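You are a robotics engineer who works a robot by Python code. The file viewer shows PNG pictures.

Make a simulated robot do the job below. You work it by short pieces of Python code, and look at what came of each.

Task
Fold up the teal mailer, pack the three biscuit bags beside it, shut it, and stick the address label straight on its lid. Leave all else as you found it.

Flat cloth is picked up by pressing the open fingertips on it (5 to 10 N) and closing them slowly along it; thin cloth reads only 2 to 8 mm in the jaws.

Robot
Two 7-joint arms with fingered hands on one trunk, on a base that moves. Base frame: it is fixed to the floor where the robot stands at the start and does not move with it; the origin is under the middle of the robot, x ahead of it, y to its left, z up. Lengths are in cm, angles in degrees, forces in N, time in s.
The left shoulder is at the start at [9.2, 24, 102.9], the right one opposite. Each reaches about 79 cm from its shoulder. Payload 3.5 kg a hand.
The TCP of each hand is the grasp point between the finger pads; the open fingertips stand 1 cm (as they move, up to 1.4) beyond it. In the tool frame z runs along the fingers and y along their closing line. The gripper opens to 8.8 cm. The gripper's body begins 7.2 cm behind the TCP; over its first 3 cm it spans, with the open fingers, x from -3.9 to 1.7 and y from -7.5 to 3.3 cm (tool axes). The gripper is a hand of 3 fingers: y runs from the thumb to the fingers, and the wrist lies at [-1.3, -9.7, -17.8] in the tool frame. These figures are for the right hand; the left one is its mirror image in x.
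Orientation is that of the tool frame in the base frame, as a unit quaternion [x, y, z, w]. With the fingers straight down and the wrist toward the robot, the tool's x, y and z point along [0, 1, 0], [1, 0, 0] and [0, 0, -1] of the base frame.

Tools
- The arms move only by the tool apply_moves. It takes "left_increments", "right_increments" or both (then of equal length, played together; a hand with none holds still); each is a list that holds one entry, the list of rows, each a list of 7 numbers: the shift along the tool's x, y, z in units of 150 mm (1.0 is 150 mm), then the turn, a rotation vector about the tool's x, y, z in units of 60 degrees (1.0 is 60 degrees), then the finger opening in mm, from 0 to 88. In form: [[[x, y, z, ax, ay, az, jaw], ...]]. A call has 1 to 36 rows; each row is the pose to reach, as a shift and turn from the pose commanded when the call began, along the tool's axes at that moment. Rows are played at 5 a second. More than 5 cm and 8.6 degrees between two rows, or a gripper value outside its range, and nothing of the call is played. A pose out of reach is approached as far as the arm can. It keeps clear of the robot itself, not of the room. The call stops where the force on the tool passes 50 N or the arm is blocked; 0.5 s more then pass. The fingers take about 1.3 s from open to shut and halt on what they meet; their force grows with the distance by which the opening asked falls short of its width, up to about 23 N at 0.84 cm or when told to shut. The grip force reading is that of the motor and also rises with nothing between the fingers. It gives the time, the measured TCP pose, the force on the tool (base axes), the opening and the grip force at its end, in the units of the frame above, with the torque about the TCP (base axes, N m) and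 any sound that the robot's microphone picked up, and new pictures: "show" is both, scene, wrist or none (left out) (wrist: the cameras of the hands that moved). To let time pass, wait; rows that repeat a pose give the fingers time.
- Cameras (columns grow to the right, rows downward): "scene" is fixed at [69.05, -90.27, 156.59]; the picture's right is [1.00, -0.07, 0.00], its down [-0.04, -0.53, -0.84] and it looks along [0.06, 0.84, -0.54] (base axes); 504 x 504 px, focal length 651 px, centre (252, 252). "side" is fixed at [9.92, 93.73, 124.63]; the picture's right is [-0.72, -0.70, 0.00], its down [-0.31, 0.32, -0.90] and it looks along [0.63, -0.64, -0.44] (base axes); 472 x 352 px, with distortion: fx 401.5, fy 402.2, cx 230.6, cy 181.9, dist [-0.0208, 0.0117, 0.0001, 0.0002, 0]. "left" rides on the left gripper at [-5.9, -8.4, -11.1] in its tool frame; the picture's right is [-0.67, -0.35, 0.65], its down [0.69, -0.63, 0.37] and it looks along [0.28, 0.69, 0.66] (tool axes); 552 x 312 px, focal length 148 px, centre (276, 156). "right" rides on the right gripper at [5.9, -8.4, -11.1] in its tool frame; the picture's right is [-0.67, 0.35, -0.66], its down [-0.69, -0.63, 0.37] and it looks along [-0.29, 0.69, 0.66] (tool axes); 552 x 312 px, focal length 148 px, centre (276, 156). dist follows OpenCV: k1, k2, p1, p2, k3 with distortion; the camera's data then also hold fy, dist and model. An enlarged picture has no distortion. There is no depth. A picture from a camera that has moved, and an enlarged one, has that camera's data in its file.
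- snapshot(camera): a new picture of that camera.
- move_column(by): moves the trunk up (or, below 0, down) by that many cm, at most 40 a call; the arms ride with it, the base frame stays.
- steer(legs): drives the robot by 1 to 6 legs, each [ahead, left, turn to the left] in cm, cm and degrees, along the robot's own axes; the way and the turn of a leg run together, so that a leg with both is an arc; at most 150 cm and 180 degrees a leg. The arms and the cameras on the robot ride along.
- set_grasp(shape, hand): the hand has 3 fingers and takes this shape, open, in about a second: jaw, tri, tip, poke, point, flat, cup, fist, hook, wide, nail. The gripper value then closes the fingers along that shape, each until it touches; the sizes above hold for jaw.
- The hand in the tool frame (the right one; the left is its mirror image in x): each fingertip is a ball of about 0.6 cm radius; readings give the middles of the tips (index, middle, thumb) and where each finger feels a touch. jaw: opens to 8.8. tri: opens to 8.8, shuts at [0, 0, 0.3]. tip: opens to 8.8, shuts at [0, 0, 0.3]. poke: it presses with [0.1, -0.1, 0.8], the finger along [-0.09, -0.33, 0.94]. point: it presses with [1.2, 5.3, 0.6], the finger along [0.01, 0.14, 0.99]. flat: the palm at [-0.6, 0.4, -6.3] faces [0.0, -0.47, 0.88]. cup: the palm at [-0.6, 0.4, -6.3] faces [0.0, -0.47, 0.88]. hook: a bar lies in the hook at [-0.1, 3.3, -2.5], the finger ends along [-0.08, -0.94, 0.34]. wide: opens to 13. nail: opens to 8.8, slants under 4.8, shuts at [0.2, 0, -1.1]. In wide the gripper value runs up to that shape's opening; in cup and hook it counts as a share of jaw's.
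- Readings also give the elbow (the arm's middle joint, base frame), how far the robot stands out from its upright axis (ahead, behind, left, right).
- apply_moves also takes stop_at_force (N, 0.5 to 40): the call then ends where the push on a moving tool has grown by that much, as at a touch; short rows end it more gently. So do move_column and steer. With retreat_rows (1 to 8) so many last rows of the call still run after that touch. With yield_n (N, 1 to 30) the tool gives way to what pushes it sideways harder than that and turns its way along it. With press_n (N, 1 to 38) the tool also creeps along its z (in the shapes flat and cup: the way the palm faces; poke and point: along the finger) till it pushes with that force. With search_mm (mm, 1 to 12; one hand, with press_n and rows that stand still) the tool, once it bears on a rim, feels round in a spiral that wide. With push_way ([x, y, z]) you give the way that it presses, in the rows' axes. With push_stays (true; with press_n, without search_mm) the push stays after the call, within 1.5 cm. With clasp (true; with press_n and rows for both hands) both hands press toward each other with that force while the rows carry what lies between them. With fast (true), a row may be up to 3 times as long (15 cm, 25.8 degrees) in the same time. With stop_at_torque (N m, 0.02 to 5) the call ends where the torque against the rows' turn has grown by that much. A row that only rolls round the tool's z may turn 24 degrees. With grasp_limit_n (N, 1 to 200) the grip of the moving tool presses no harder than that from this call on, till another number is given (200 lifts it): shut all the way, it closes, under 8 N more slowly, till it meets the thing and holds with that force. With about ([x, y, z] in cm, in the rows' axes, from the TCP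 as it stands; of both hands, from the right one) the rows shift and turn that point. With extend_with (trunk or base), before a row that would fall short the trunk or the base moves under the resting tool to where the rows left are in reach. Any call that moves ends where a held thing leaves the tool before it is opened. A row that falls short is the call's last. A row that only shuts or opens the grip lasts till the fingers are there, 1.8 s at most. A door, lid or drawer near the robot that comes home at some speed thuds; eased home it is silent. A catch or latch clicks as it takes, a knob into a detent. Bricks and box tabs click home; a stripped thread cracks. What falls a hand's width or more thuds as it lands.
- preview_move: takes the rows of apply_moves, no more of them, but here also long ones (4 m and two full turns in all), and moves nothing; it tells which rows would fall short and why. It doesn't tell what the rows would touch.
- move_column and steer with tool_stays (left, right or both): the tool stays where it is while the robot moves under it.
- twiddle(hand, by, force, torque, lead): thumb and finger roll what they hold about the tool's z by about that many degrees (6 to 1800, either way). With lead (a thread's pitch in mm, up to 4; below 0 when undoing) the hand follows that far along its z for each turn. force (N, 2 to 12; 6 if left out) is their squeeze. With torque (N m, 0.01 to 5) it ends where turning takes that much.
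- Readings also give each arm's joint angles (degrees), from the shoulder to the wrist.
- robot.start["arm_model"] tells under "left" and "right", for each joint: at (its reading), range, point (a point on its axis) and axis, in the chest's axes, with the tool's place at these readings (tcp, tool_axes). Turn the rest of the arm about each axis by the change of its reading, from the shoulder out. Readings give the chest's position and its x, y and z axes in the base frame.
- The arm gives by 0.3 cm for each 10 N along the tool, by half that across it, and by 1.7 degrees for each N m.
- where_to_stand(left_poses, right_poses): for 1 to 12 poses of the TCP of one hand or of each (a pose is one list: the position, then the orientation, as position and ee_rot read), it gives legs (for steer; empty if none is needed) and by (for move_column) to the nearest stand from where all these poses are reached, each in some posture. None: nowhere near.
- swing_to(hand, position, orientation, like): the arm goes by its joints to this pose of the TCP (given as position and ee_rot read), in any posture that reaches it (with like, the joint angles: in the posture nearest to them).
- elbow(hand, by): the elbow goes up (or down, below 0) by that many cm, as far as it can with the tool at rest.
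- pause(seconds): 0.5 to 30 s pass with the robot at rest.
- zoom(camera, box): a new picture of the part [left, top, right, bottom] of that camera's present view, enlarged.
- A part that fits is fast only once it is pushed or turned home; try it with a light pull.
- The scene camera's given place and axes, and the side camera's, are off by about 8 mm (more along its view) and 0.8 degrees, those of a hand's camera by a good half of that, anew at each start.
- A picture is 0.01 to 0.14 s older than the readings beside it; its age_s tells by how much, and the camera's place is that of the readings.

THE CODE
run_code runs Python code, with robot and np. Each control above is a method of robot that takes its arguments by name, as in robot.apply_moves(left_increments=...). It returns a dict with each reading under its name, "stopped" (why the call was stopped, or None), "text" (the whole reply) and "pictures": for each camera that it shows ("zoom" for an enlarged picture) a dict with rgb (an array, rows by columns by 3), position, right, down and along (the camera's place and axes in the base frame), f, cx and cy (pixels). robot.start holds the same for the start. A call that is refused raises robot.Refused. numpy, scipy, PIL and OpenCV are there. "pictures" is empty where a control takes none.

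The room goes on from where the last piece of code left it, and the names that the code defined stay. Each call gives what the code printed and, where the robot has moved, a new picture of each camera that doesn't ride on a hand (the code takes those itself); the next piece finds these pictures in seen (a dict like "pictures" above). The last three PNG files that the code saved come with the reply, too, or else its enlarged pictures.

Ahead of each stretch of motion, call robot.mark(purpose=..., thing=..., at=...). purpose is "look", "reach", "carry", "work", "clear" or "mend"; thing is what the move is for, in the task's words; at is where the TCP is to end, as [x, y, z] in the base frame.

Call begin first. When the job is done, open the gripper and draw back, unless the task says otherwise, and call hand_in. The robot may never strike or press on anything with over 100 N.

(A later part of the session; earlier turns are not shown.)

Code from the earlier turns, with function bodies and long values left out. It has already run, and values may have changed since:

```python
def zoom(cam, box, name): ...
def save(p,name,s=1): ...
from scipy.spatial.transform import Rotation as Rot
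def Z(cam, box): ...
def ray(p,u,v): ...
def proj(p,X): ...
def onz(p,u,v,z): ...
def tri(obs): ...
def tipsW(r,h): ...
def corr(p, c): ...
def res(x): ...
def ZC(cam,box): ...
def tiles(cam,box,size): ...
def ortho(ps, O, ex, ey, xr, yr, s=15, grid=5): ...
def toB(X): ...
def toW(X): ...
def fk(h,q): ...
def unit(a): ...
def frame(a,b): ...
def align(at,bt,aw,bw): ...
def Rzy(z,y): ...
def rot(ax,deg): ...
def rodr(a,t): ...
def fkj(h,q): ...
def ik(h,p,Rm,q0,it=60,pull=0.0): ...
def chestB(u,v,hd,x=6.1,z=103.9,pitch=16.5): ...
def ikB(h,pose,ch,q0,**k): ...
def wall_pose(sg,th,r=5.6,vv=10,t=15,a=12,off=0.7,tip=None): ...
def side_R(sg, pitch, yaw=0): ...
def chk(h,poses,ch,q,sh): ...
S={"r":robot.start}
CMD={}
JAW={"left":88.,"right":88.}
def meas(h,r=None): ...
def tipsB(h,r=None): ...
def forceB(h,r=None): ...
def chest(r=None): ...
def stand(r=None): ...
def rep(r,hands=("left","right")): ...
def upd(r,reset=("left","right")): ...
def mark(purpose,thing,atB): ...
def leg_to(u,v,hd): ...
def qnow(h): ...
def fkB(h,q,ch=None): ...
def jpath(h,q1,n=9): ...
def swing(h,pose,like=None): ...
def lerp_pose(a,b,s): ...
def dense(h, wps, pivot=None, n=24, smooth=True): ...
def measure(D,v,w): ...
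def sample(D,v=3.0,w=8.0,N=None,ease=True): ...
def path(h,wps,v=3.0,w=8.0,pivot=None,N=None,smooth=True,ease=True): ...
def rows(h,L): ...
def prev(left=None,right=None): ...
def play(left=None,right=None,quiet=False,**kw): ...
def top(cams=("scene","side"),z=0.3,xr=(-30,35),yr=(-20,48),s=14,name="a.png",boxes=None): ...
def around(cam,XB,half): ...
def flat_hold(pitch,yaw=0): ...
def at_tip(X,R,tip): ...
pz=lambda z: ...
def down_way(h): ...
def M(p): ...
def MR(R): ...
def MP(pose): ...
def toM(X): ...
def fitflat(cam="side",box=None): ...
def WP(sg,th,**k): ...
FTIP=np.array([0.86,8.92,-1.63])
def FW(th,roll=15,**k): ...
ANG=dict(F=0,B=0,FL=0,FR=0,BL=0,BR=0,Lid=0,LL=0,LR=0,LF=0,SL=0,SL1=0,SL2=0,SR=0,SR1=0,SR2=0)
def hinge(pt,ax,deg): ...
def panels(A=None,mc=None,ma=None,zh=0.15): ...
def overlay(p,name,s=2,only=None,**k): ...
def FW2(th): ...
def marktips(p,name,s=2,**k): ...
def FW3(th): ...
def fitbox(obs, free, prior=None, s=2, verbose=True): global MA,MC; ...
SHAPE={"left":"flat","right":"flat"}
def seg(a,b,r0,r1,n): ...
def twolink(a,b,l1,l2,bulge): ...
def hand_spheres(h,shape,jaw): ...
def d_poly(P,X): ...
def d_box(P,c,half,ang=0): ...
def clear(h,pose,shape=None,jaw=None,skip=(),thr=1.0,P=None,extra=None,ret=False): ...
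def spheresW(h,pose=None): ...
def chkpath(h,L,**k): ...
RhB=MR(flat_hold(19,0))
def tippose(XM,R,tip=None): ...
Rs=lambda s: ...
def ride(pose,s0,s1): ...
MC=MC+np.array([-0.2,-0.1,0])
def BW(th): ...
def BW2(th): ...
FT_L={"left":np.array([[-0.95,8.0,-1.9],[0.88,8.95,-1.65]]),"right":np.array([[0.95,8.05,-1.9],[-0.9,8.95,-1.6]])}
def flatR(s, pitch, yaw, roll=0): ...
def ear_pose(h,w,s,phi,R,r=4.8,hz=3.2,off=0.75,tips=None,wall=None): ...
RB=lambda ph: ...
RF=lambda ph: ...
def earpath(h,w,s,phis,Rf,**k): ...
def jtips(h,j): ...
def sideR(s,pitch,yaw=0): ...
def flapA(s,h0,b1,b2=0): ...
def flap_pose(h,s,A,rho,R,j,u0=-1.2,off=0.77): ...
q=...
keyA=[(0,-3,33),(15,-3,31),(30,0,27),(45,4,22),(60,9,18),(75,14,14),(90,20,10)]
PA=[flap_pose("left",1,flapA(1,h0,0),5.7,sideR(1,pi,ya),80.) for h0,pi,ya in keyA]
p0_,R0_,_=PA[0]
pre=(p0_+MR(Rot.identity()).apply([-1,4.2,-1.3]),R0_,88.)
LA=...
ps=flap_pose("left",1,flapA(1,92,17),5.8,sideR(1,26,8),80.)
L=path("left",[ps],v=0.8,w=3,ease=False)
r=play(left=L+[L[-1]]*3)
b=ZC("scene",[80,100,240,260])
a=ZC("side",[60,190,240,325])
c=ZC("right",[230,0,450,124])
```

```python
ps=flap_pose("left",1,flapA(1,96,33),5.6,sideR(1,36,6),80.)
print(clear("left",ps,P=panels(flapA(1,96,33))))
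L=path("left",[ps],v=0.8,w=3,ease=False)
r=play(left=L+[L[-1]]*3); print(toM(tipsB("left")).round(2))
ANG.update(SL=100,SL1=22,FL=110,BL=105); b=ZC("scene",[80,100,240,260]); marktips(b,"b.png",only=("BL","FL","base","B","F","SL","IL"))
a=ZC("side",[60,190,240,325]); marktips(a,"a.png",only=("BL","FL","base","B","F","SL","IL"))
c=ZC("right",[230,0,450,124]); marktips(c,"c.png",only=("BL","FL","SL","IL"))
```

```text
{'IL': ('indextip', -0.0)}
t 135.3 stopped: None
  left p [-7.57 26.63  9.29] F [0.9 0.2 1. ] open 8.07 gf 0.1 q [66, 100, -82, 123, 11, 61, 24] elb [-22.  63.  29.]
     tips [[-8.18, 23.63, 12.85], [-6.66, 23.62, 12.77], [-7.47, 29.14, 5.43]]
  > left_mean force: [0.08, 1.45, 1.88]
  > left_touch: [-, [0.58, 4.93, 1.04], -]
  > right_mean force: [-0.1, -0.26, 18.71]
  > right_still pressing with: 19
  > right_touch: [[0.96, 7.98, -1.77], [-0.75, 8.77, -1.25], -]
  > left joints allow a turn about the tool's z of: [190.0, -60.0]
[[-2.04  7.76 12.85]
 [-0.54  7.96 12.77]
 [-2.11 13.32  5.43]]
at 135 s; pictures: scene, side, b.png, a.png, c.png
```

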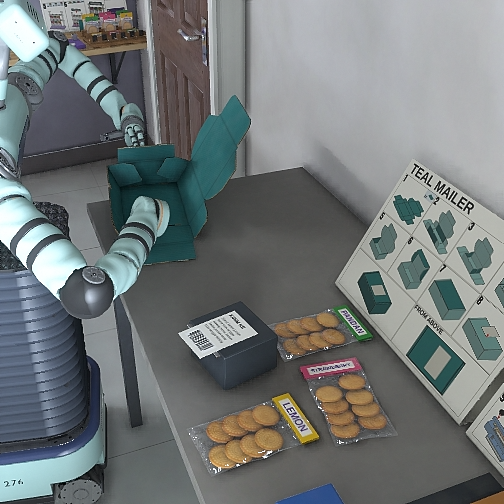

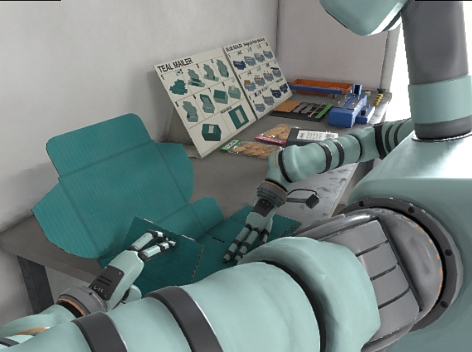

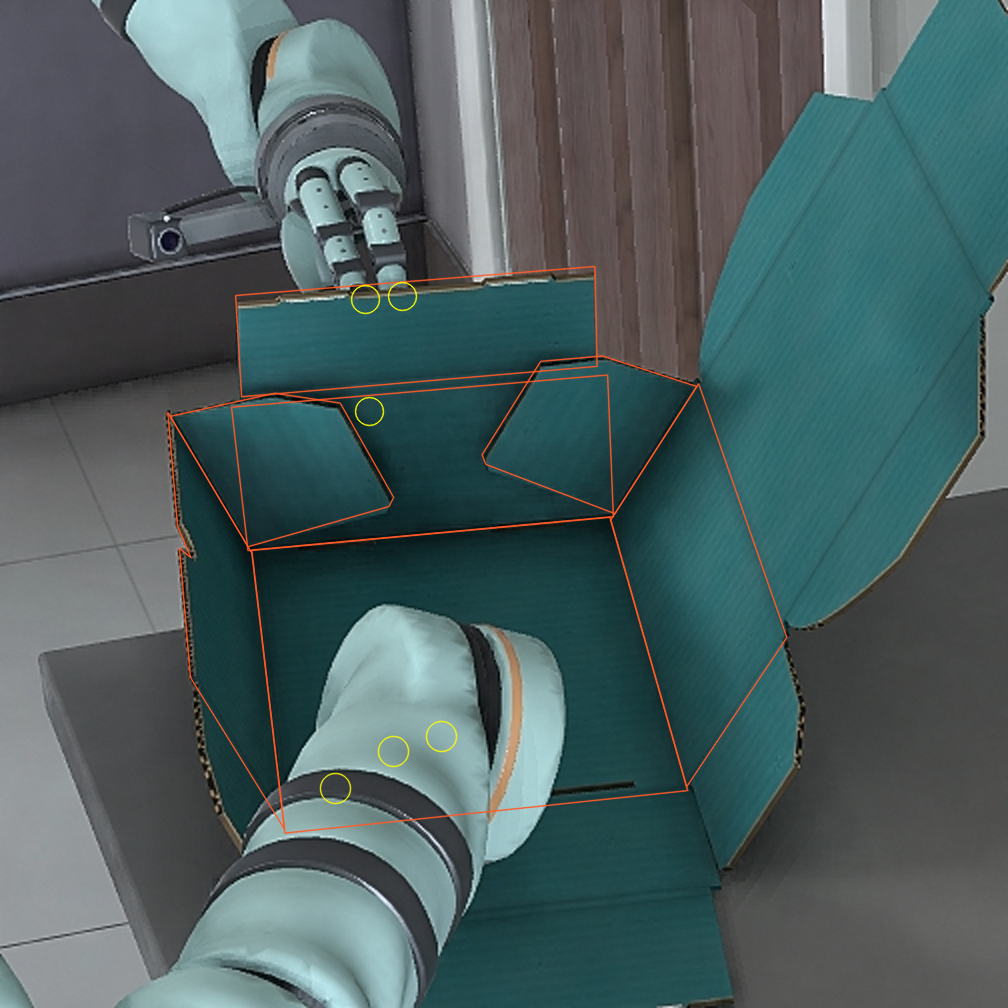

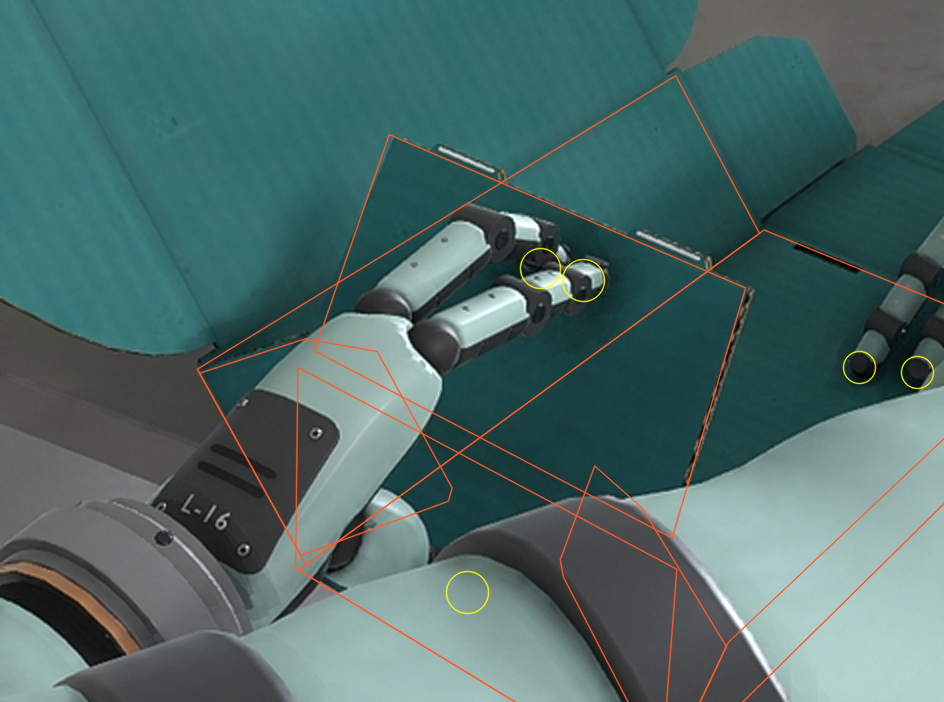

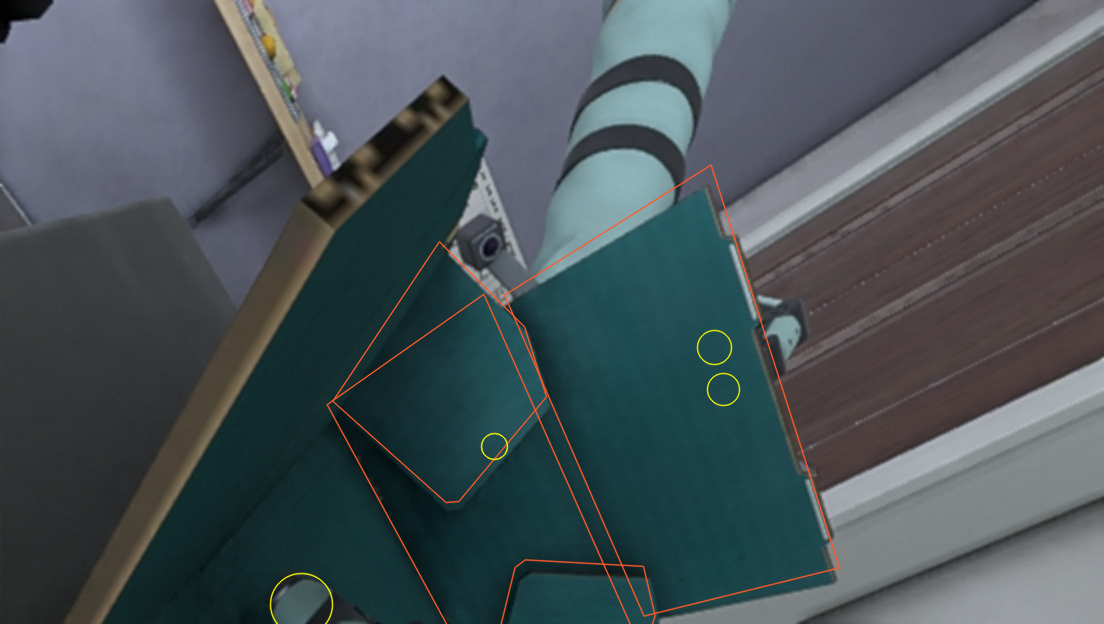

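```python
w=[flap_pose("left",1,flapA(1,h0,b),5.6,sideR(1,pi,ya),j) for h0,b,pi,ya,j in [(90,18,28,10,80.),(72,14,24,12,70.),(56,12,26,14,55.),(45,10,32,16,40.)]]
mark("clear","teal mailer left side wall",w[-1][0])
L=path("left",w,v=3,w=6); 
r=play(left=L); print(toM(tipsB("left")).round(2))
ANG.update(SL=55,SL1=10,FL=78,BL=73); b=ZC("scene",[80,100,240,260]); marktips(b,"b.png",only=("BL","FL","base","B","F","SL","IL"))
a=ZC("side",[30,190,245,352]); marktips(a,"a.png",only=("BL","FL","base","B","F","SL","IL"))
```

```text
t 137.2 stopped: None
  left p [-5.94 38.7   7.87] F [ 1.5 -0.   0.2] open 3.89 gf 0.1 q [53, 108, -84, 110, 8, 87, 8] elb [-26.  64.  31.]
     tips [[-6.18, 36.82, 10.17], [-4.75, 37.21, 9.91], [-6.09, 39.76, 5.64]]
  > right_still pressing with: 19
  > right_touch: [[1.0, 8.0, -1.8], [-0.97, 8.92, -1.26], -]
  > left joints allow a turn about the tool's z of: [220.0, -210.0]
[[-1.88 21.1  10.17]
 [-0.52 21.69  9.91]
 [-2.2  24.02  5.64]]
at 137 s; pictures: scene, side, b.png, a.png
```

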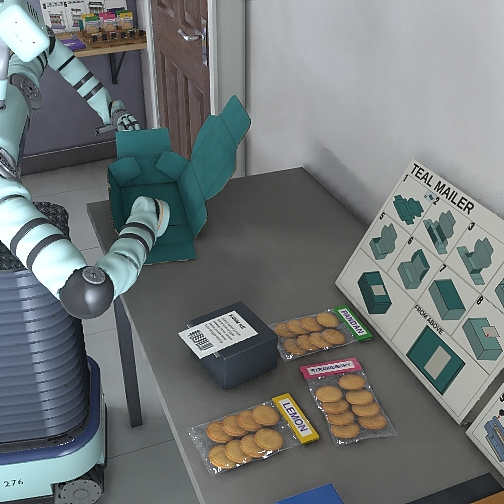

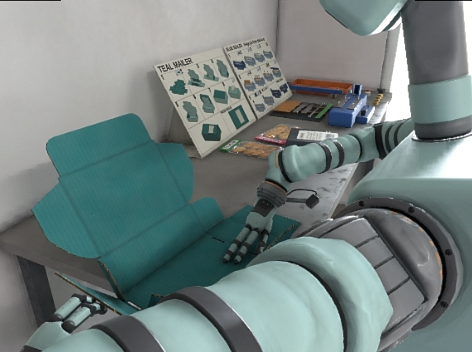

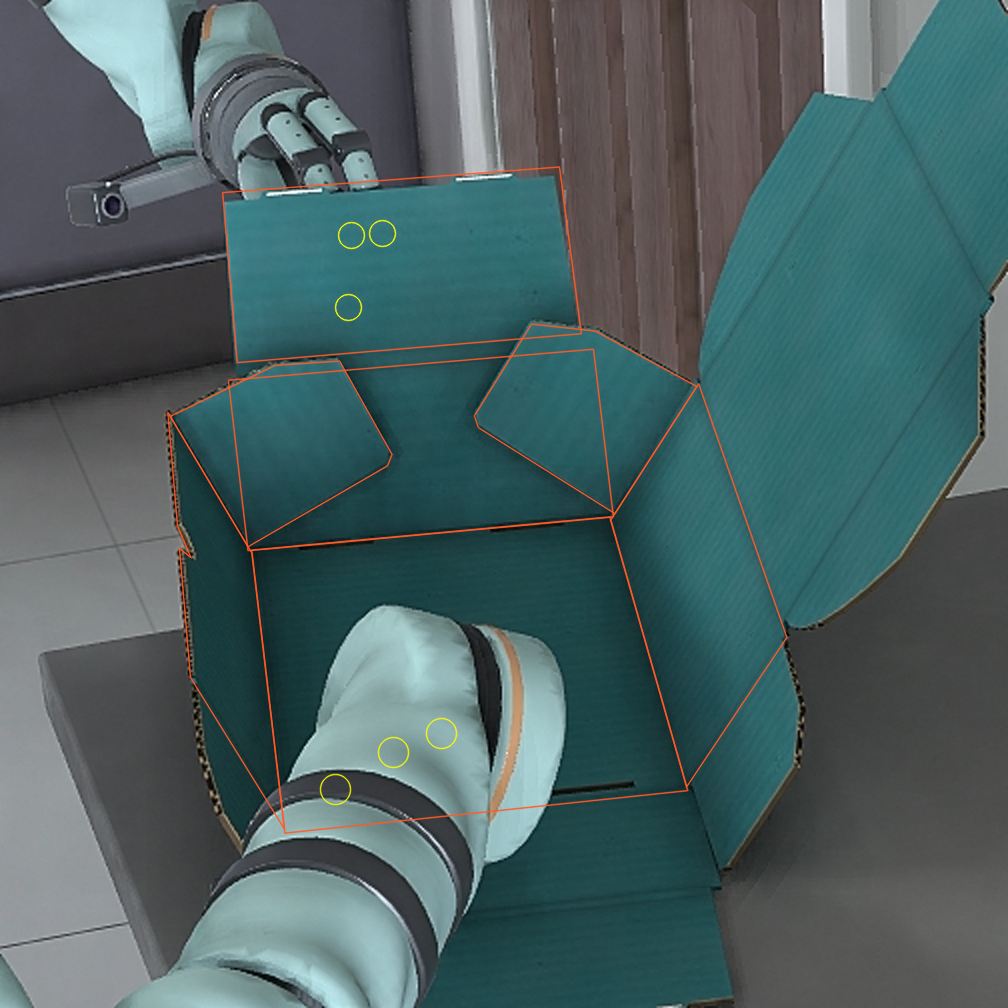

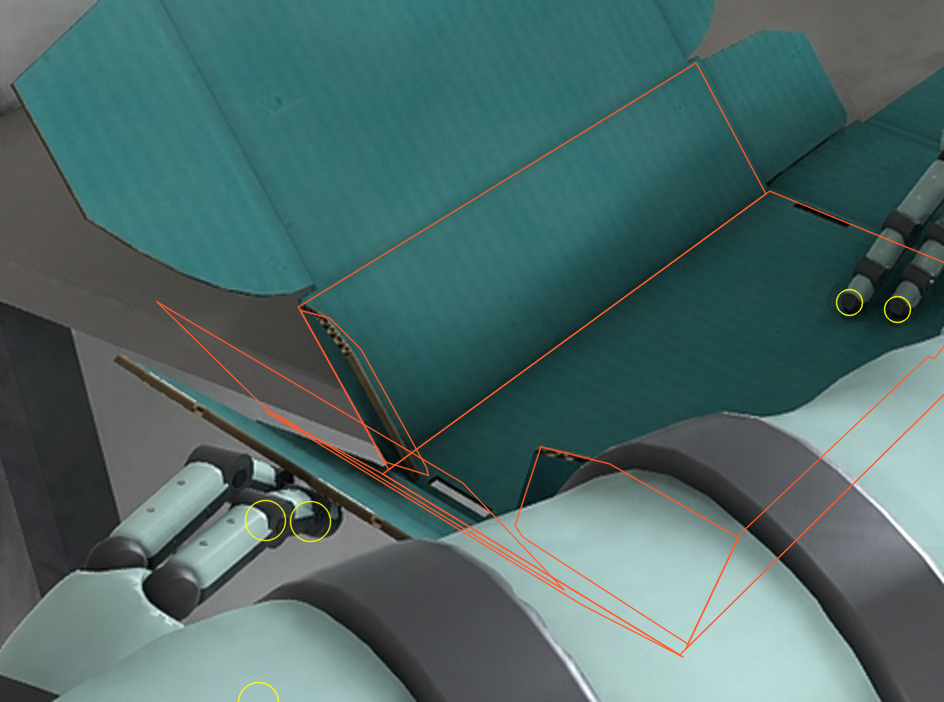

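```python
ANG.update(SL=50,SL1=4,BL=72,FL=77,B=56,F=68)
def PM(X,R,j=None): return (M(X),R) if j is None else (M(X),R,j)
Rhold=sideR(1,86,15)
LL=path("left",[PM([-1.6,24.8,12.5],sideR(1,46,16),10.),PM([-1.4,19.5,17],sideR(1,62,15),4.),PM([-1,8,13.5],sideR(1,80,15),4.),PM([-0.6,2,6],Rhold,4.),PM([-0.5,1.5,1.8],Rhold,4.)],v=3.6,w=7)
chkpath("left",LL,extra=spheresW("right"),thr=1.2); prev(left=LL); print(len(LL))
FTR=FT_L["right"][1]
def earpath(h,w,s,phis,Rf,hz=2.8,r0=5.0):
    out=[]
    for ph in phis:
        wl=ANG[w]+np.interp(ph,[0,15,60,95,140],[0,9,10,6,0])
        out.append(ear_pose(h,w,s,ph,Rf(ph),wall=wl,r=np.interp(ph,[0,60,100,143],[r0,r0,r0-.5,r0+.6]),hz=hz))
    return out
RFr=lambda ph:flatR(-1,27,np.interp(ph,[0,90,140],[-16,-3,10]))
RBr=lambda ph:flatR(-1,27,np.interp(ph,[0,90,140],[22,0,-14]))
phis=[0,15,30,50,70,90,110,126,140]
EF=earpath("right","F",-1,phis,RFr); q=qnow("right"); SHAPE["left"]="jaw"; exL=spheresW("left",LL[-1])
for ps,A in EF:
    q,e,J=ikB("right",ps,chest(),q); print(A["FR"],q.round(0),round(e,2),J[3].round(0),clear("right",ps,P=panels(A),extra=exL),toM(ps[0]+ps[1].apply(FT_L["right"])).round(1).tolist())
ANG["FR"]=76
EB=earpath("right","B",-1,phis,RBr,hz=3.2)
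for ps,A in EB:
    q,e,J=ikB("right",ps,chest(),q); print(A["BR"],q.round(0),round(e,2),J[3].round(0),clear("right",ps,P=panels(A),extra=exL),toM(ps[0]+ps[1].apply(FT_L["right"])).round(1).tolist())
ANG["FR"]=0
CMD["right"]=meas("right")
st=(EF[0][0][0]+MR(Rot.identity()).apply([-1.0,0,0]),EF[0][0][1])
LR=path("right",[tippose([-1.1,-9,2.8],RhB,FTR),tippose([-2,-17,3.6],flatR(-1,23,-3),FTR),tippose([-6,-21.3,3.4],flatR(-1,25,-9),FTR),tippose([-10.3,-20.5,2.8],st[1],FTR),st],v=3.2,pivot=FTR); chkpath("right",LR[1:]); prev(right=LR)
```

```text
row 0 {'IL': ('index', 0.6)}
   row 12 {'base': ('thumbtip', 0.5), 'table': ('thumbtip', 0.8)}
every row is in reach
left fingertips at the last pose, as now bent (base frame): [[53.7, 56.3, 79.6], [55.0, 57.2, 79.7], [52.0, 61.4, 79.4]]
13
0 [ 33.  91. -35. 144.  89. -49.   8.] 6.55 [-41. -41.  24.] {'FR': ('middle', -0.3)} [[-11.2, -16.9, 2.3], [-9.2, -16.5, 2.0]]
15 [ 34.  87. -31. 144.  98. -55.   3.] 2.88 [-41. -41.  22.] {'FR': ('middletip', -0.0)} [[-9.6, -17.2, 2.9], [-7.6, -16.8, 2.7]]
30 [ 38.  85. -32. 144. 103. -58.  -1.] 0.0 [-39. -41.  21.] {'FR': ('middletip', -0.0)} [[-8.2, -17.1, 3.2], [-6.2, -16.6, 3.0]]
50 [ 44.  80. -35. 139. 108. -63.  -4.] 0.0 [-37. -40.  20.] {'FR': ('middletip', -0.0)} [[-6.4, -16.4, 3.6], [-4.5, -15.8, 3.3]]
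70 [ 50.  75. -37. 135. 110. -68.  -4.] 0.0 [-34. -39.  18.] {'FR': ('middletip', -0.0)} [[-5.2, -15.0, 4.0], [-3.3, -14.3, 3.7]]
90 [ 54.  71. -40. 133. 111. -71.  -3.] 0.0 [-32. -38.  17.] {'FR': ('middletip', -0.0)} [[-4.8, -13.3, 4.2], [-2.9, -12.4, 3.9]]
110 [ 59.  66. -43. 129. 114. -75.  -5.] 0.0 [-30. -37.  16.] {'FR': ('middletip', -0.0)} [[-4.8, -11.4, 4.4], [-3.0, -10.5, 4.2]]
126 [ 62.  62. -45. 127. 116. -78.  -7.] 0.0 [-28. -35.  16.] {'FR': ('indextip', -0.0)} [[-5.1, -9.8, 4.5], [-3.4, -8.7, 4.2]]
140 [ 64.  59. -46. 125. 117. -79.  -8.] 0.0 [-26. -34.  15.] {'FR': ('indextip', -0.0)} [[-5.5, -8.7, 4.5], [-3.9, -7.4, 4.2]]
0 [  75.   48.  -48.   73.  141. -105.  -46.] 0.0 [-20. -29.  17.] {'BR': ('index', -0.4)} [[9.9, -17.5, 2.2], [11.2, -15.9, 1.9]]
15 [  72.   53.  -47.   82.  140. -100.  -41.] 0.0 [-22. -32.  17.] {'BR': ('indextip', -0.0)} [[8.2, -17.6, 3.2], [9.6, -16.1, 2.9]]
30 [ 70.  57. -46.  90. 137. -95. -37.] 0.0 [-24. -33.  17.] {'BR': ('indextip', -0.0)} [[6.7, -17.2, 3.9], [8.3, -15.9, 3.6]]
50 [ 67.  61. -45. 100. 133. -89. -30.] 0.0 [-26. -34.  17.] {'BR': ('indextip', -0.0)} [[5.1, -16.1, 4.6], [6.7, -14.9, 4.3]]
70 [ 66.  62. -44. 106. 128. -83. -23.] 0.0 [-26. -35.  17.] {'BR': ('middletip', -0.0)} [[4.2, -14.8, 5.0], [6.0, -13.7, 4.7]]
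90 [ 66.  63. -45. 111. 123. -79. -16.] 0.0 [-27. -35.  18.] {'BR': ('middletip', -0.0)} [[4.0, -13.4, 5.3], [5.9, -12.4, 5.0]]
110 [ 67.  63. -46. 115. 116. -74.  -6.] 0.0 [-27. -35.  18.] {'BR': ('middletip', -0.0)} [[4.0, -11.7, 5.5], [5.9, -11.0, 5.3]]
126 [ 68.  62. -48. 119. 110. -72.   2.] 0.0 [-26. -35.  18.] {'BR': ('middletip', -0.0)} [[4.0, -10.2, 5.7], [6.0, -9.6, 5.4]]
140 [ 69.  61. -49. 120. 104. -71.  10.] 0.0 [-25. -34.  18.] {'BR': ('middletip', -0.0)} [[4.4, -8.7, 5.6], [6.4, -8.3, 5.3]]
   row 7 {'FR': ('middle', 0.9)}
   row 8 {'FR': ('middle', 0.5)}
right hand would fall short: row 8, 9, 10 (row 8: joint 4 at its end (1 is at the shoulder); short by 2.6 cm and 3.0 degrees; the last pose is in reach with the trunk moved by 5.0 cm; with extend_with the robot looks for a place from which the rows are in reach)
right fingertips at the last pose, as now bent (base frame): [[44.5, 39.3, 79.7], [46.5, 39.8, 79.3], [41.6, 36.3, 81.6]]
at 137 s; pictures: scene, side
```

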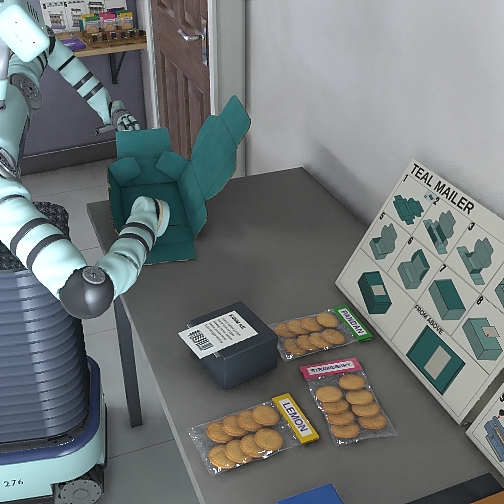

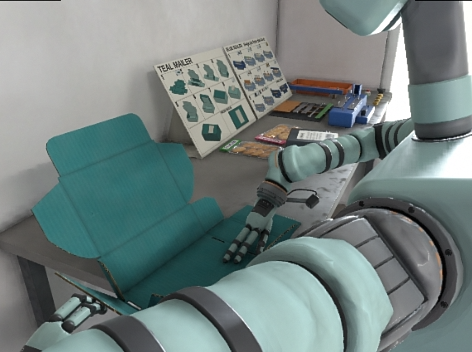

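```python
RFr=lambda ph:flatR(-1,22,np.interp(ph,[0,60,140],[-1,0,10]))
EF=earpath("right","F",-1,phis,RFr)
EF[0]=((EF[0][0][0]+MR(Rot.identity()).apply([-.5,0,0]),EF[0][0][1]),EF[0][1])
st=(EF[0][0][0]+MR(Rot.identity()).apply([-0.9,0,0]),EF[0][0][1])
LR=path("right",[tippose([-1.1,-9,2.8],RhB,FTR),tippose([-2,-17,3.6],flatR(-1,21,0),FTR),tippose([-6.3,-21.3,3.4],flatR(-1,22,0),FTR),tippose([-10.8,-20.5,2.8],st[1],FTR),st],v=3.2,pivot=FTR); chkpath("right",LR[1:]); prev(right=LR)
q,e,J=ikB("right",st,chest(),qnow("right")); print(q.round(0),e)
```

```text
row 7 {'FR': ('middle', 1.0)}
   row 8 {'FR': ('middle', 0.3)}
every row is in reach
right fingertips at the last pose, as now bent (base frame): [[44.2, 39.0, 79.7], [46.0, 40.0, 79.4], [42.3, 35.2, 81.3]]
[ 42.  91. -45. 144. 111. -45. -27.] 0.0010743226636564219
at 137 s; pictures: scene, side
```

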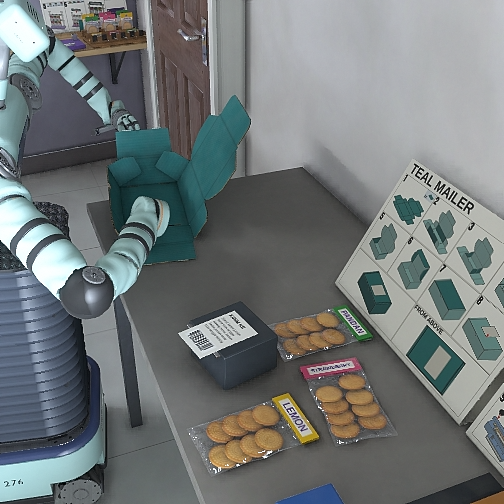

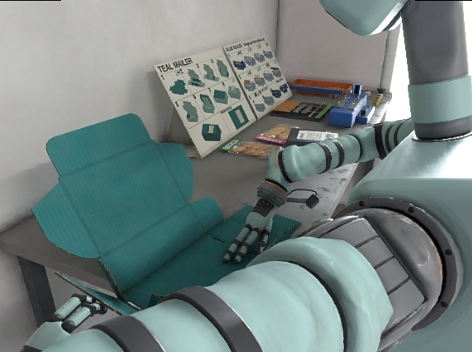

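```python
LR=path("right",[tippose([-1.1,-9,2.8],RhB,FTR),tippose([-2,-17,3.6],flatR(-1,21,0),FTR),tippose([-6.3,-21.5,3.4],flatR(-1,22,0),FTR),tippose([-10.8,-20.7,2.8],st[1],FTR),st],pivot=FTR,N=len(LL))
mark("reach","teal mailer front right ear",st[0])
r=play(left=LL,right=LR)
mark("work","teal mailer base",M([-0.5,1.5,1]))
r=play(left=[LL[-1]]*7,press_n=15,push_stays=True,push_way=down_way("left"))
mark("work","teal mailer front right ear",EF[-1][0][0])
L=path("right",[e[0] for e in EF],v=1.3,w=5,pivot=FTR); print(len(L))
r=play(right=L+[L[-1]]); print(toM(tipsB("right")).round(2))
ANG["FR"]=135; b=ZC("scene",[80,130,240,290]); marktips(b,"b.png",only=("BL","FL","base","B","F","FR","BR","SR","IR"))
c=ZC("left",[200,20,520,200]); marktips(c,"c.png",only=("base","B","F","FR","BR"))
```

```text
OFF right 0.36 3.0
t 141.1 stopped: None
  left p [-7.35 17.15  1.83] F [ 0.4  0.9 -0.4] open 0.4 gf 0.2 q [65, 71, -56, 133, -120, 56, 168] elb [-13.  57.  20.]
     tips [[-7.68, 16.23, 1.57], [-6.24, 16.49, 1.65], [-7.44, 18.09, 1.53]]
  right p [-22.19  -7.72  -0.75] F [ 0.5 -0.   0.2] open 8.07 gf 0.1 q [42, 89, -46, 144, 106, -48, -22] elb [-39. -41.  24.]
     tips [[-22.04, 0.25, 1.92], [-19.99, 0.97, 1.5], [-24.84, -2.73, 3.36]]
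  > right_touch: [[0.63, 7.82, -3.09], [-0.39, 9.11, -1.68], -]
  > left joints allow a turn about the tool's z of: [280.0, -20.0]
  > right joints allow a turn about the tool's z of: [0.0, -180.0]
t 143.3 stopped: None
  left p [-7.4  17.21  1.34] F [-0.3  3.4 16.2] open 0.36 gf 0.0 q [64, 70, -56, 132, -121, 56, 168] elb [-13.  56.  20.]
     tips [[-7.73, 16.29, 1.08], [-6.29, 16.55, 1.16], [-7.48, 17.99, 1.08]]
  > left_mean force: [-0.97, 2.56, 12.35]
  > left_still pressing with: 15
  > left_touch: [-, -, [-0.38, -1.05, 0.98]]
  > right_mean force: [0.16, -0.08, -0.04]
  > left joints allow a turn about the tool's z of: [280.0, -20.0]
14
t 147.5 stopped: None
  right p [-1.25e+01  1.00e-02  1.58e+00] F [ 0.9 -0.2 -0.5] open 8.04 gf 0.2 q [65, 63, -53, 124, 117, -66, -19] elb [-27. -35.  17.]
     tips [[-13.83, 7.67, 4.48], [-11.86, 8.69, 4.11], [-15.98, 4.24, 5.93]]
  > left_still pressing with: 15
  > left_touch: [-, -, [-0.22, -1.09, 1.07]]
  > right_touch: [[1.45, 8.65, -1.94], -, -]
  > right joints allow a turn about the tool's z of: [60.0, -240.0]
[[ -5.45  -8.83   4.48]
 [ -3.64  -7.55   4.11]
 [ -7.11 -12.52   5.93]]
at 148 s; pictures: scene, side, b.png, c.png
```

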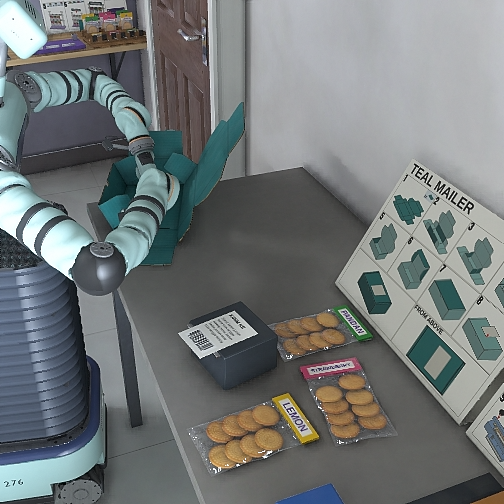

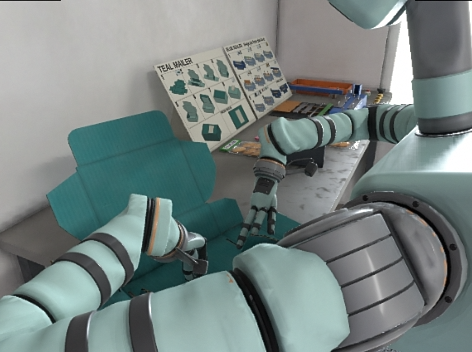

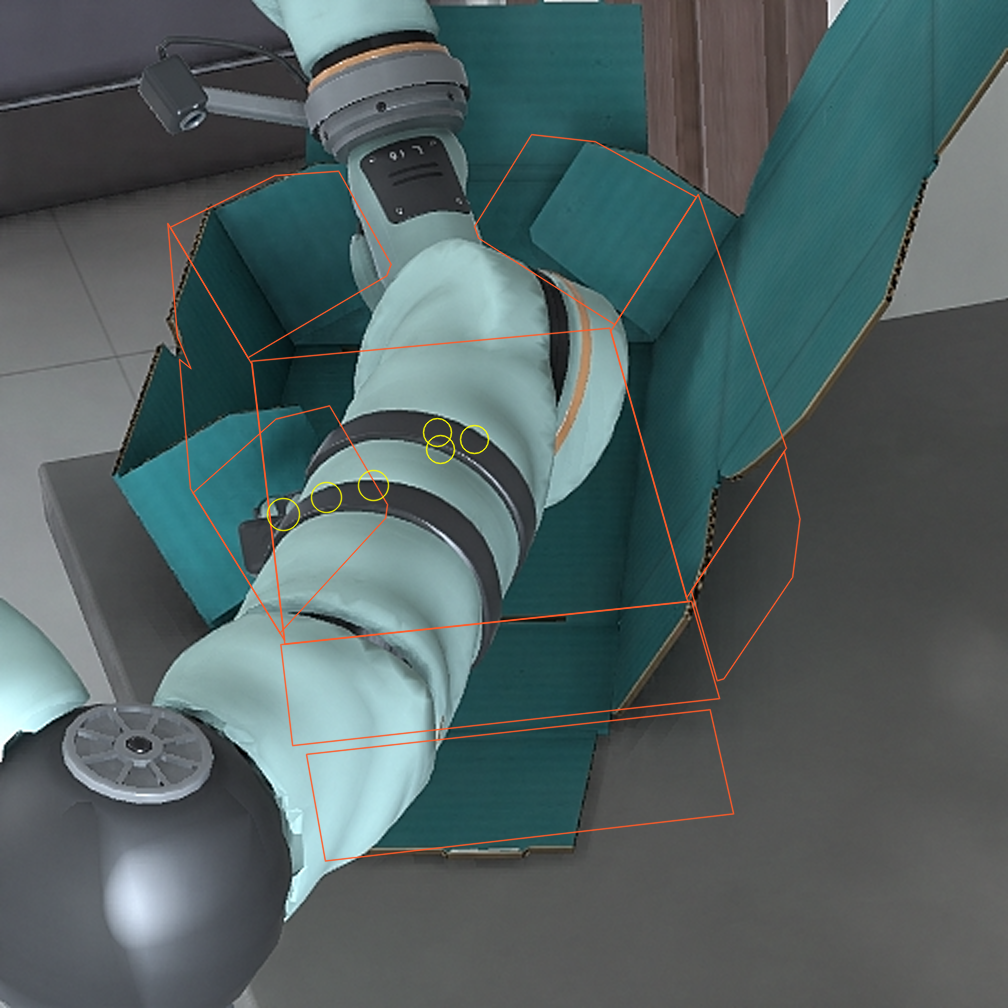

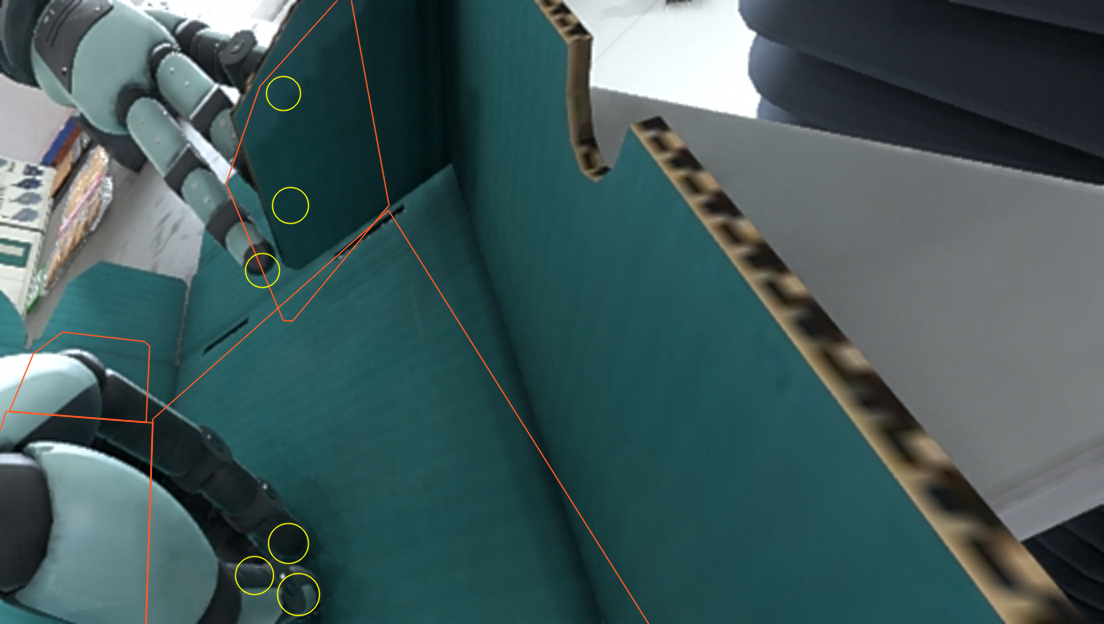

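```python
b=ZC("scene",[80,110,250,280]); save(b,"b.png",2)
c=ZC("left",[200,20,520,200])
a=ZC("right",[100,0,400,170]); save(a,"a.png",2)
print(stand(),chest()[0])
```

```text
[-50.26289904  14.46008182 -10.04118558] [-44.42932058  13.71828512  25.72      ]
at 148 s; pictures: b.png, a.png
```

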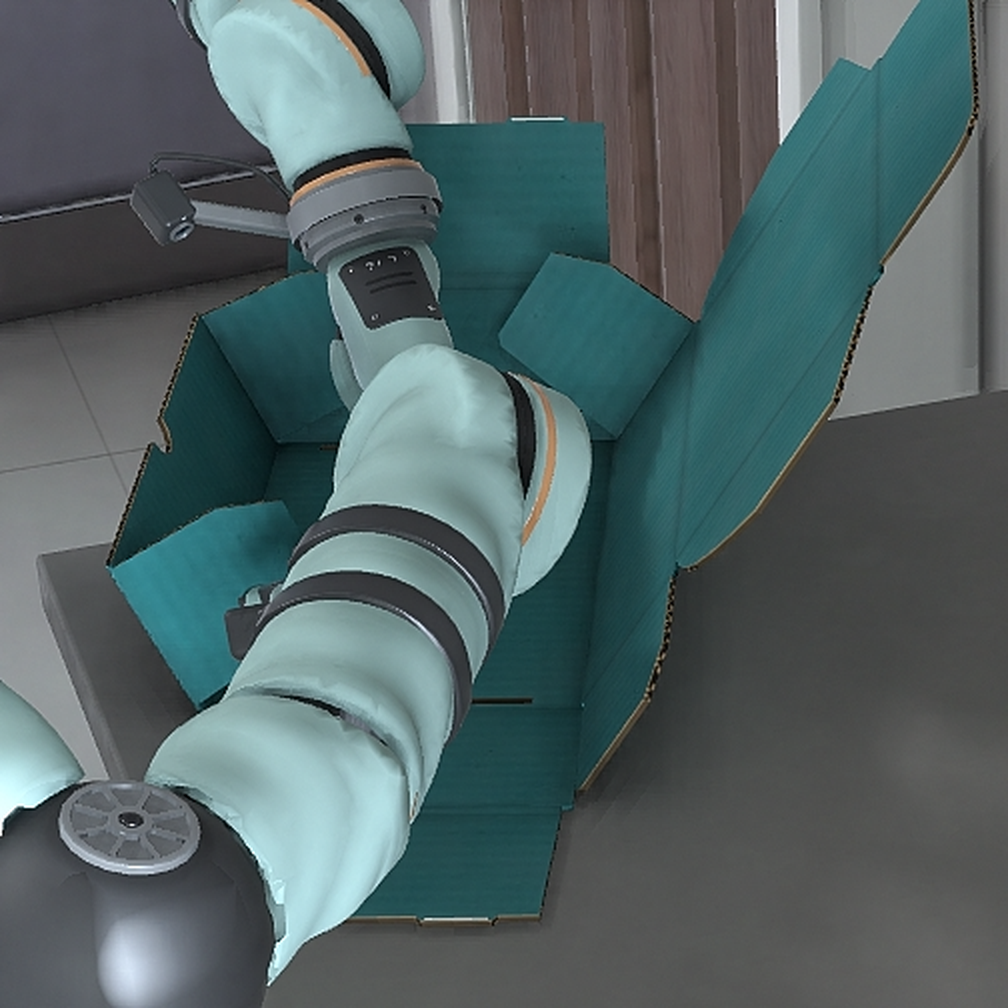

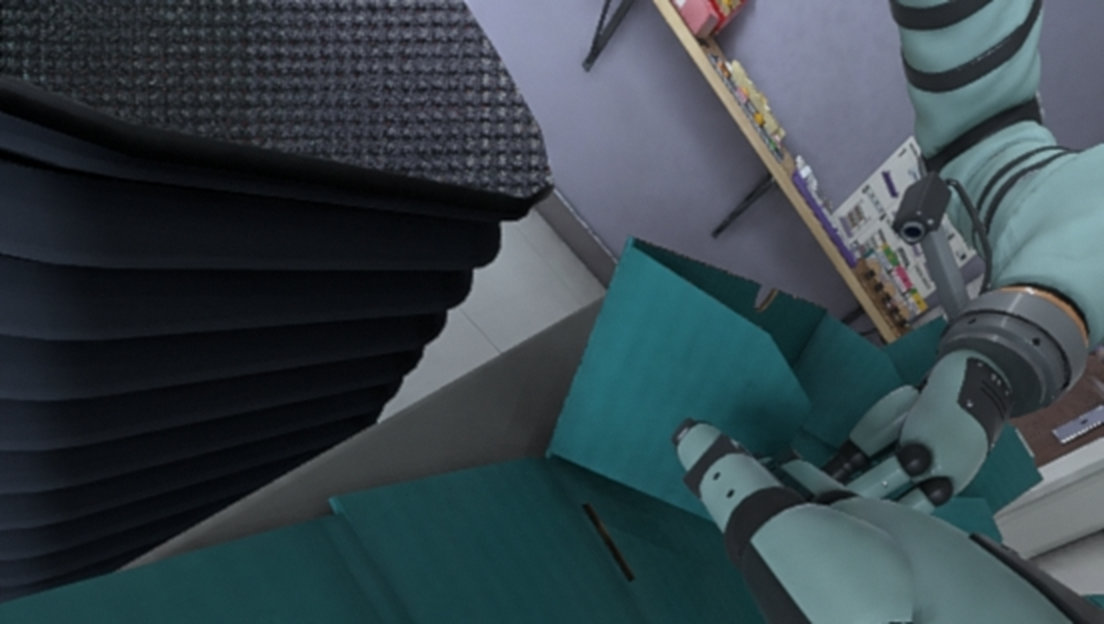

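```python
MA=-21; MC[2]=0.14
obs=[(b,541,916,"IR",7.1,-27.1),(b,274,443,"base",-7.5,11.8),(b,614,439,"base",7.5,11.8),(b,677,569,"B",14.85,-11.5),(b,696,322,"B",14.85,11.5),
(b,197,316,"F",-14.9,11.7),(b,109,566,"F",-14.9,-11.7),(b,279,502,"FR",-13.1,-18.9),(b,552,254,"BL",13.1,18.9),(b,605,122,"IL",7.1,27.1),(b,531,701,"base",5.6,-11.4),
(a,630,238,"F",-14.9,-11.7),(a,608,541,"base",-4.05,-11.4),(a,808,404,"FR",-13.1,-18.9),(a,331,498,"SR",-7.75,-19.3),(b,878,62,"Lid",29.75,10.9),(b,881,266,"Lid",29.75,-10.9)]
fitbox(obs,["u","v","a","B","F","FR","BL","SL","Lid"]); overlay(b,"b.png"); MC[2]=0
print(toM(tipsB("right")).round(2),toM(tipsB("left")).round(2))
```

```text
{'u': np.float64(-7.72), 'v': np.float64(15.21), 'a': np.float64(-18.44), 'B': np.float64(57.24), 'F': np.float64(67.01), 'FR': np.float64(123.04), 'BL': np.float64(66.93), 'SL': np.float64(46.6), 'Lid': np.float64(-0.72)} res cm [0.24 0.25 0.09 0.02 0.03 0.17 0.14 0.22 0.11 0.08 0.18 0.33 0.23 0.18
 0.22 0.14 0.1 ]
[[ -3.42  -9.09   4.48]
 [ -1.87  -7.5    4.11]
 [ -4.37 -13.02   5.93]] [[-0.34  0.98  1.11]
 [ 0.95  1.68  1.19]
 [-0.64  2.6   1.03]]
at 148 s; pictures: b.png
```

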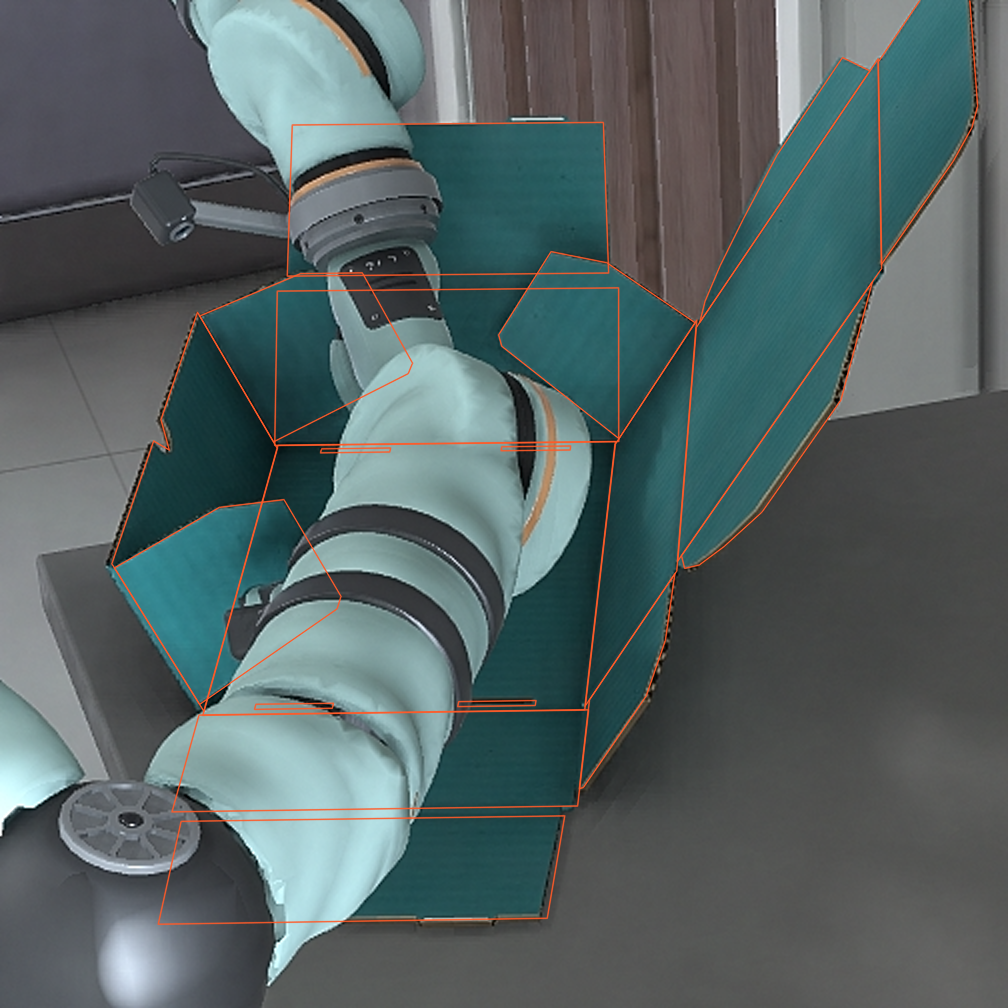

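```python
ANG.update(FL=72,SL1=4)
Rf=flatR(-1,22,14)
e1=ear_pose("right","F",-1,141,Rf,wall=67,r=5.6,hz=2.8); print(clear("right",e1[0],P=panels(e1[1]),extra=spheresW("left")),toM(e1[0][0]+e1[0][1].apply(FT_L["right"])).round(1))
mark("work","teal mailer front right ear",e1[0][0])
r=play(right=path("right",[e1[0]],v=0.8,w=3,pivot=FTR)+[e1[0]+(88.,)],quiet=True)
ANG["FR"]=138; overlay(ZC("scene",[80,110,250,280]),"a.png",only=("F","FR"))
ANG["FR"]=74
RBr=lambda ph:flatR(-1,26,np.interp(ph,[0,90,140],[25,0,-12]))
EB=earpath("right","B",-1,phis,RBr,hz=3.2)
st=(EB[0][0][0]+MR(Rot.identity()).apply([1.3,0,0]),EB[0][0][1])
LR=path("right",[tippose([-2.2,-12,4.0],flatR(-1,23,12),FTR),tippose([0,-17.5,3.8],flatR(-1,24,14),FTR),tippose([6,-22,3.2],flatR(-1,25,20),FTR),tippose([11.8,-21.5,2.4],st[1],FTR),tippose([13.2,-19,2.1],st[1],FTR),st],v=2.6,pivot=FTR); chkpath("right",LR,thr=1.2); prev(right=LR)
for ps,A in EB: print(A["BR"],clear("right",ps,P=panels(A),extra=spheresW("left")))
```

```text
{'FR': ('indextip', -0.0)} [[-5.6 -8.6  4.5]
 [-4.1 -7.2  4.3]]
   row 0 {'FR': ('index', -1.0)}
   row 1 {'FR': ('index', -0.7)}
   row 2 {'FR': ('middle', -0.6)}
   row 3 {'FR': ('middletip', 1.0)}
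   row 13 {'BR': ('index', 0.8)}
every row is in reach
right fingertips at the last pose, as now bent (base frame): [[64.3, 39.1, 80.1], [65.6, 40.8, 80.1], [63.3, 35.2, 82.1]]
0 {'BR': ('index', -0.3)}
15 {'BR': ('indextip', -0.0)}
30 {'BR': ('indextip', -0.0)}
50 {'BR': ('indextip', -0.0)}
70 {'BR': ('middletip', -0.0)}
90 {'BR': ('middletip', -0.0)}
110 {'BR': ('middletip', -0.0)}
126 {'BR': ('middletip', -0.0)}
140 {'BR': ('middletip', -0.0)}
at 149 s; pictures: scene, side, a.png
```

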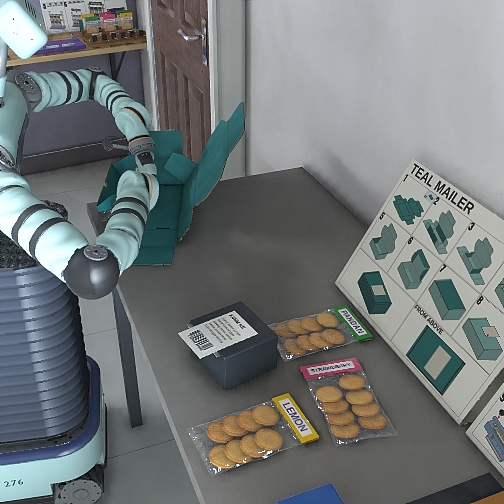

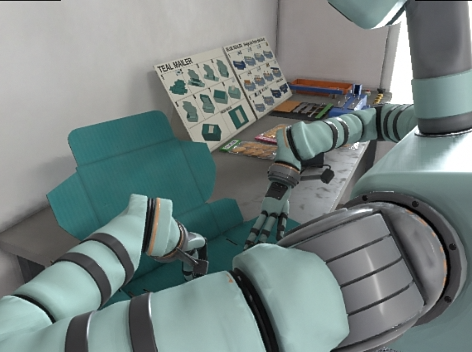

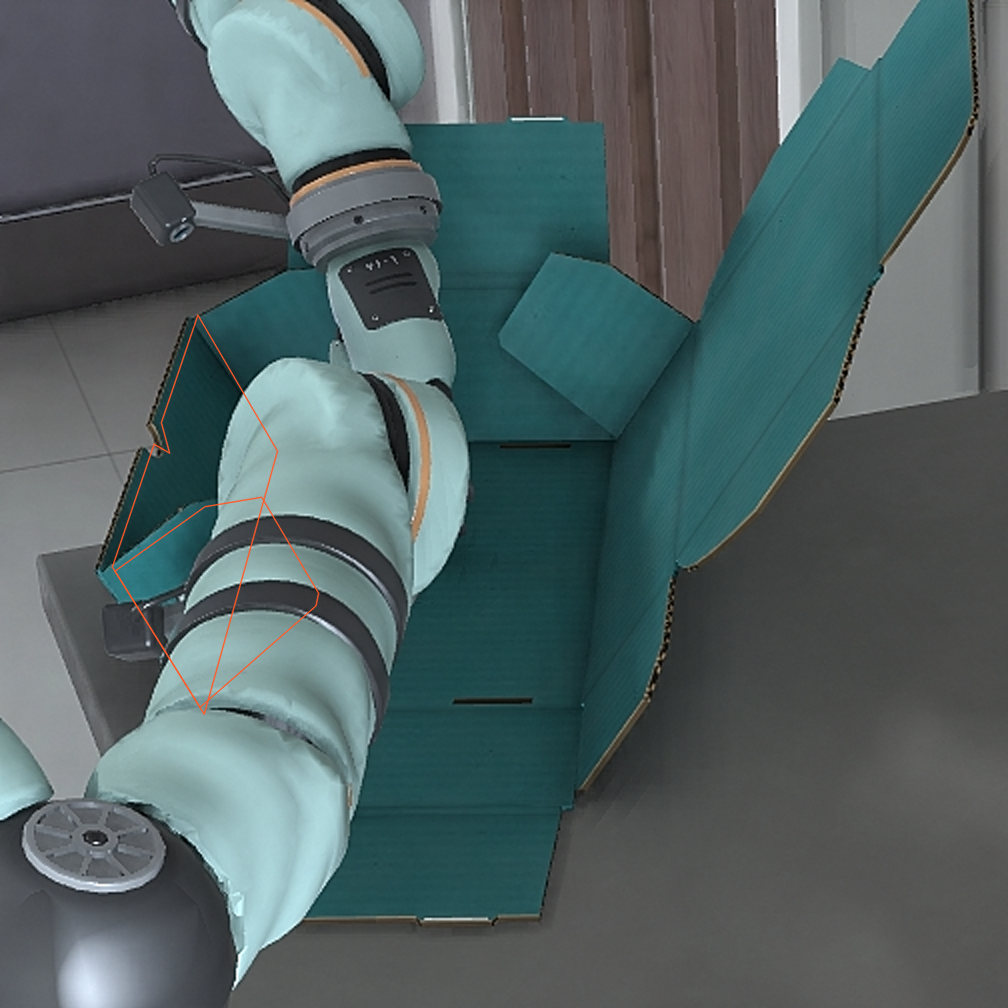

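```python
mark("reach","teal mailer back right ear",st[0])
r=play(right=LR)
mark("work","teal mailer back right ear",EB[-1][0][0])
L=path("right",[e[0] for e in EB],v=1.3,w=5,pivot=FTR); print(len(L))
r=play(right=L+[L[-1]]); print(toM(tipsB("right")).round(2))
ANG.update(BR=137,F=64); b=ZC("scene",[80,110,250,280]); marktips(b,"b.png",only=("BL","FL","base","B","F","FR","BR","SR","IR"))
c=ZC("left",[180,20,500,200]); marktips(c,"c.png",only=("base","B","F","FR","BR"))
```

```text
t 152.5 stopped: None
  right p [ -0.56 -12.84   0.02] F [ 0.1 -0.   0.6] open 0.0 gf 0.0 q [69, 60, -50, 87, 140, -91, -46] elb [-26. -34.  19.]
     tips [[-2.44, -4.98, 2.43], [-0.57, -4.01, 2.12], [-4.39, -8.63, 4.07]]
  > left_still pressing with: 15
  > left_touch: [-, -, [-0.32, -1.14, 1.02]]
  > right joints allow a turn about the tool's z of: [150.0, -60.0]
15
t 156.1 stopped: None
  right p [-9.37 -1.93  3.46] F [-0.6  0.4  0.3] open 8.06 gf 0.0 q [68, 69, -54, 132, 91, -62, 26] elb [-28. -37.  21.]
     tips [[-6.16, 5.33, 5.86], [-4.01, 5.29, 5.46], [-9.89, 3.74, 7.51]]
  > left_still pressing with: 15
  > left_touch: [-, -, [-0.4, -1.08, 1.01]]
  > right_touch: [-, [-1.19, 9.68, -1.69], -]
  > right joints allow a turn about the tool's z of: [80.0, -270.0]
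[[  4.61  -8.88   5.86]
 [  6.66  -8.24   5.46]
 [  1.57 -11.57   7.51]]
at 156 s; pictures: scene, side, b.png, c.png
```

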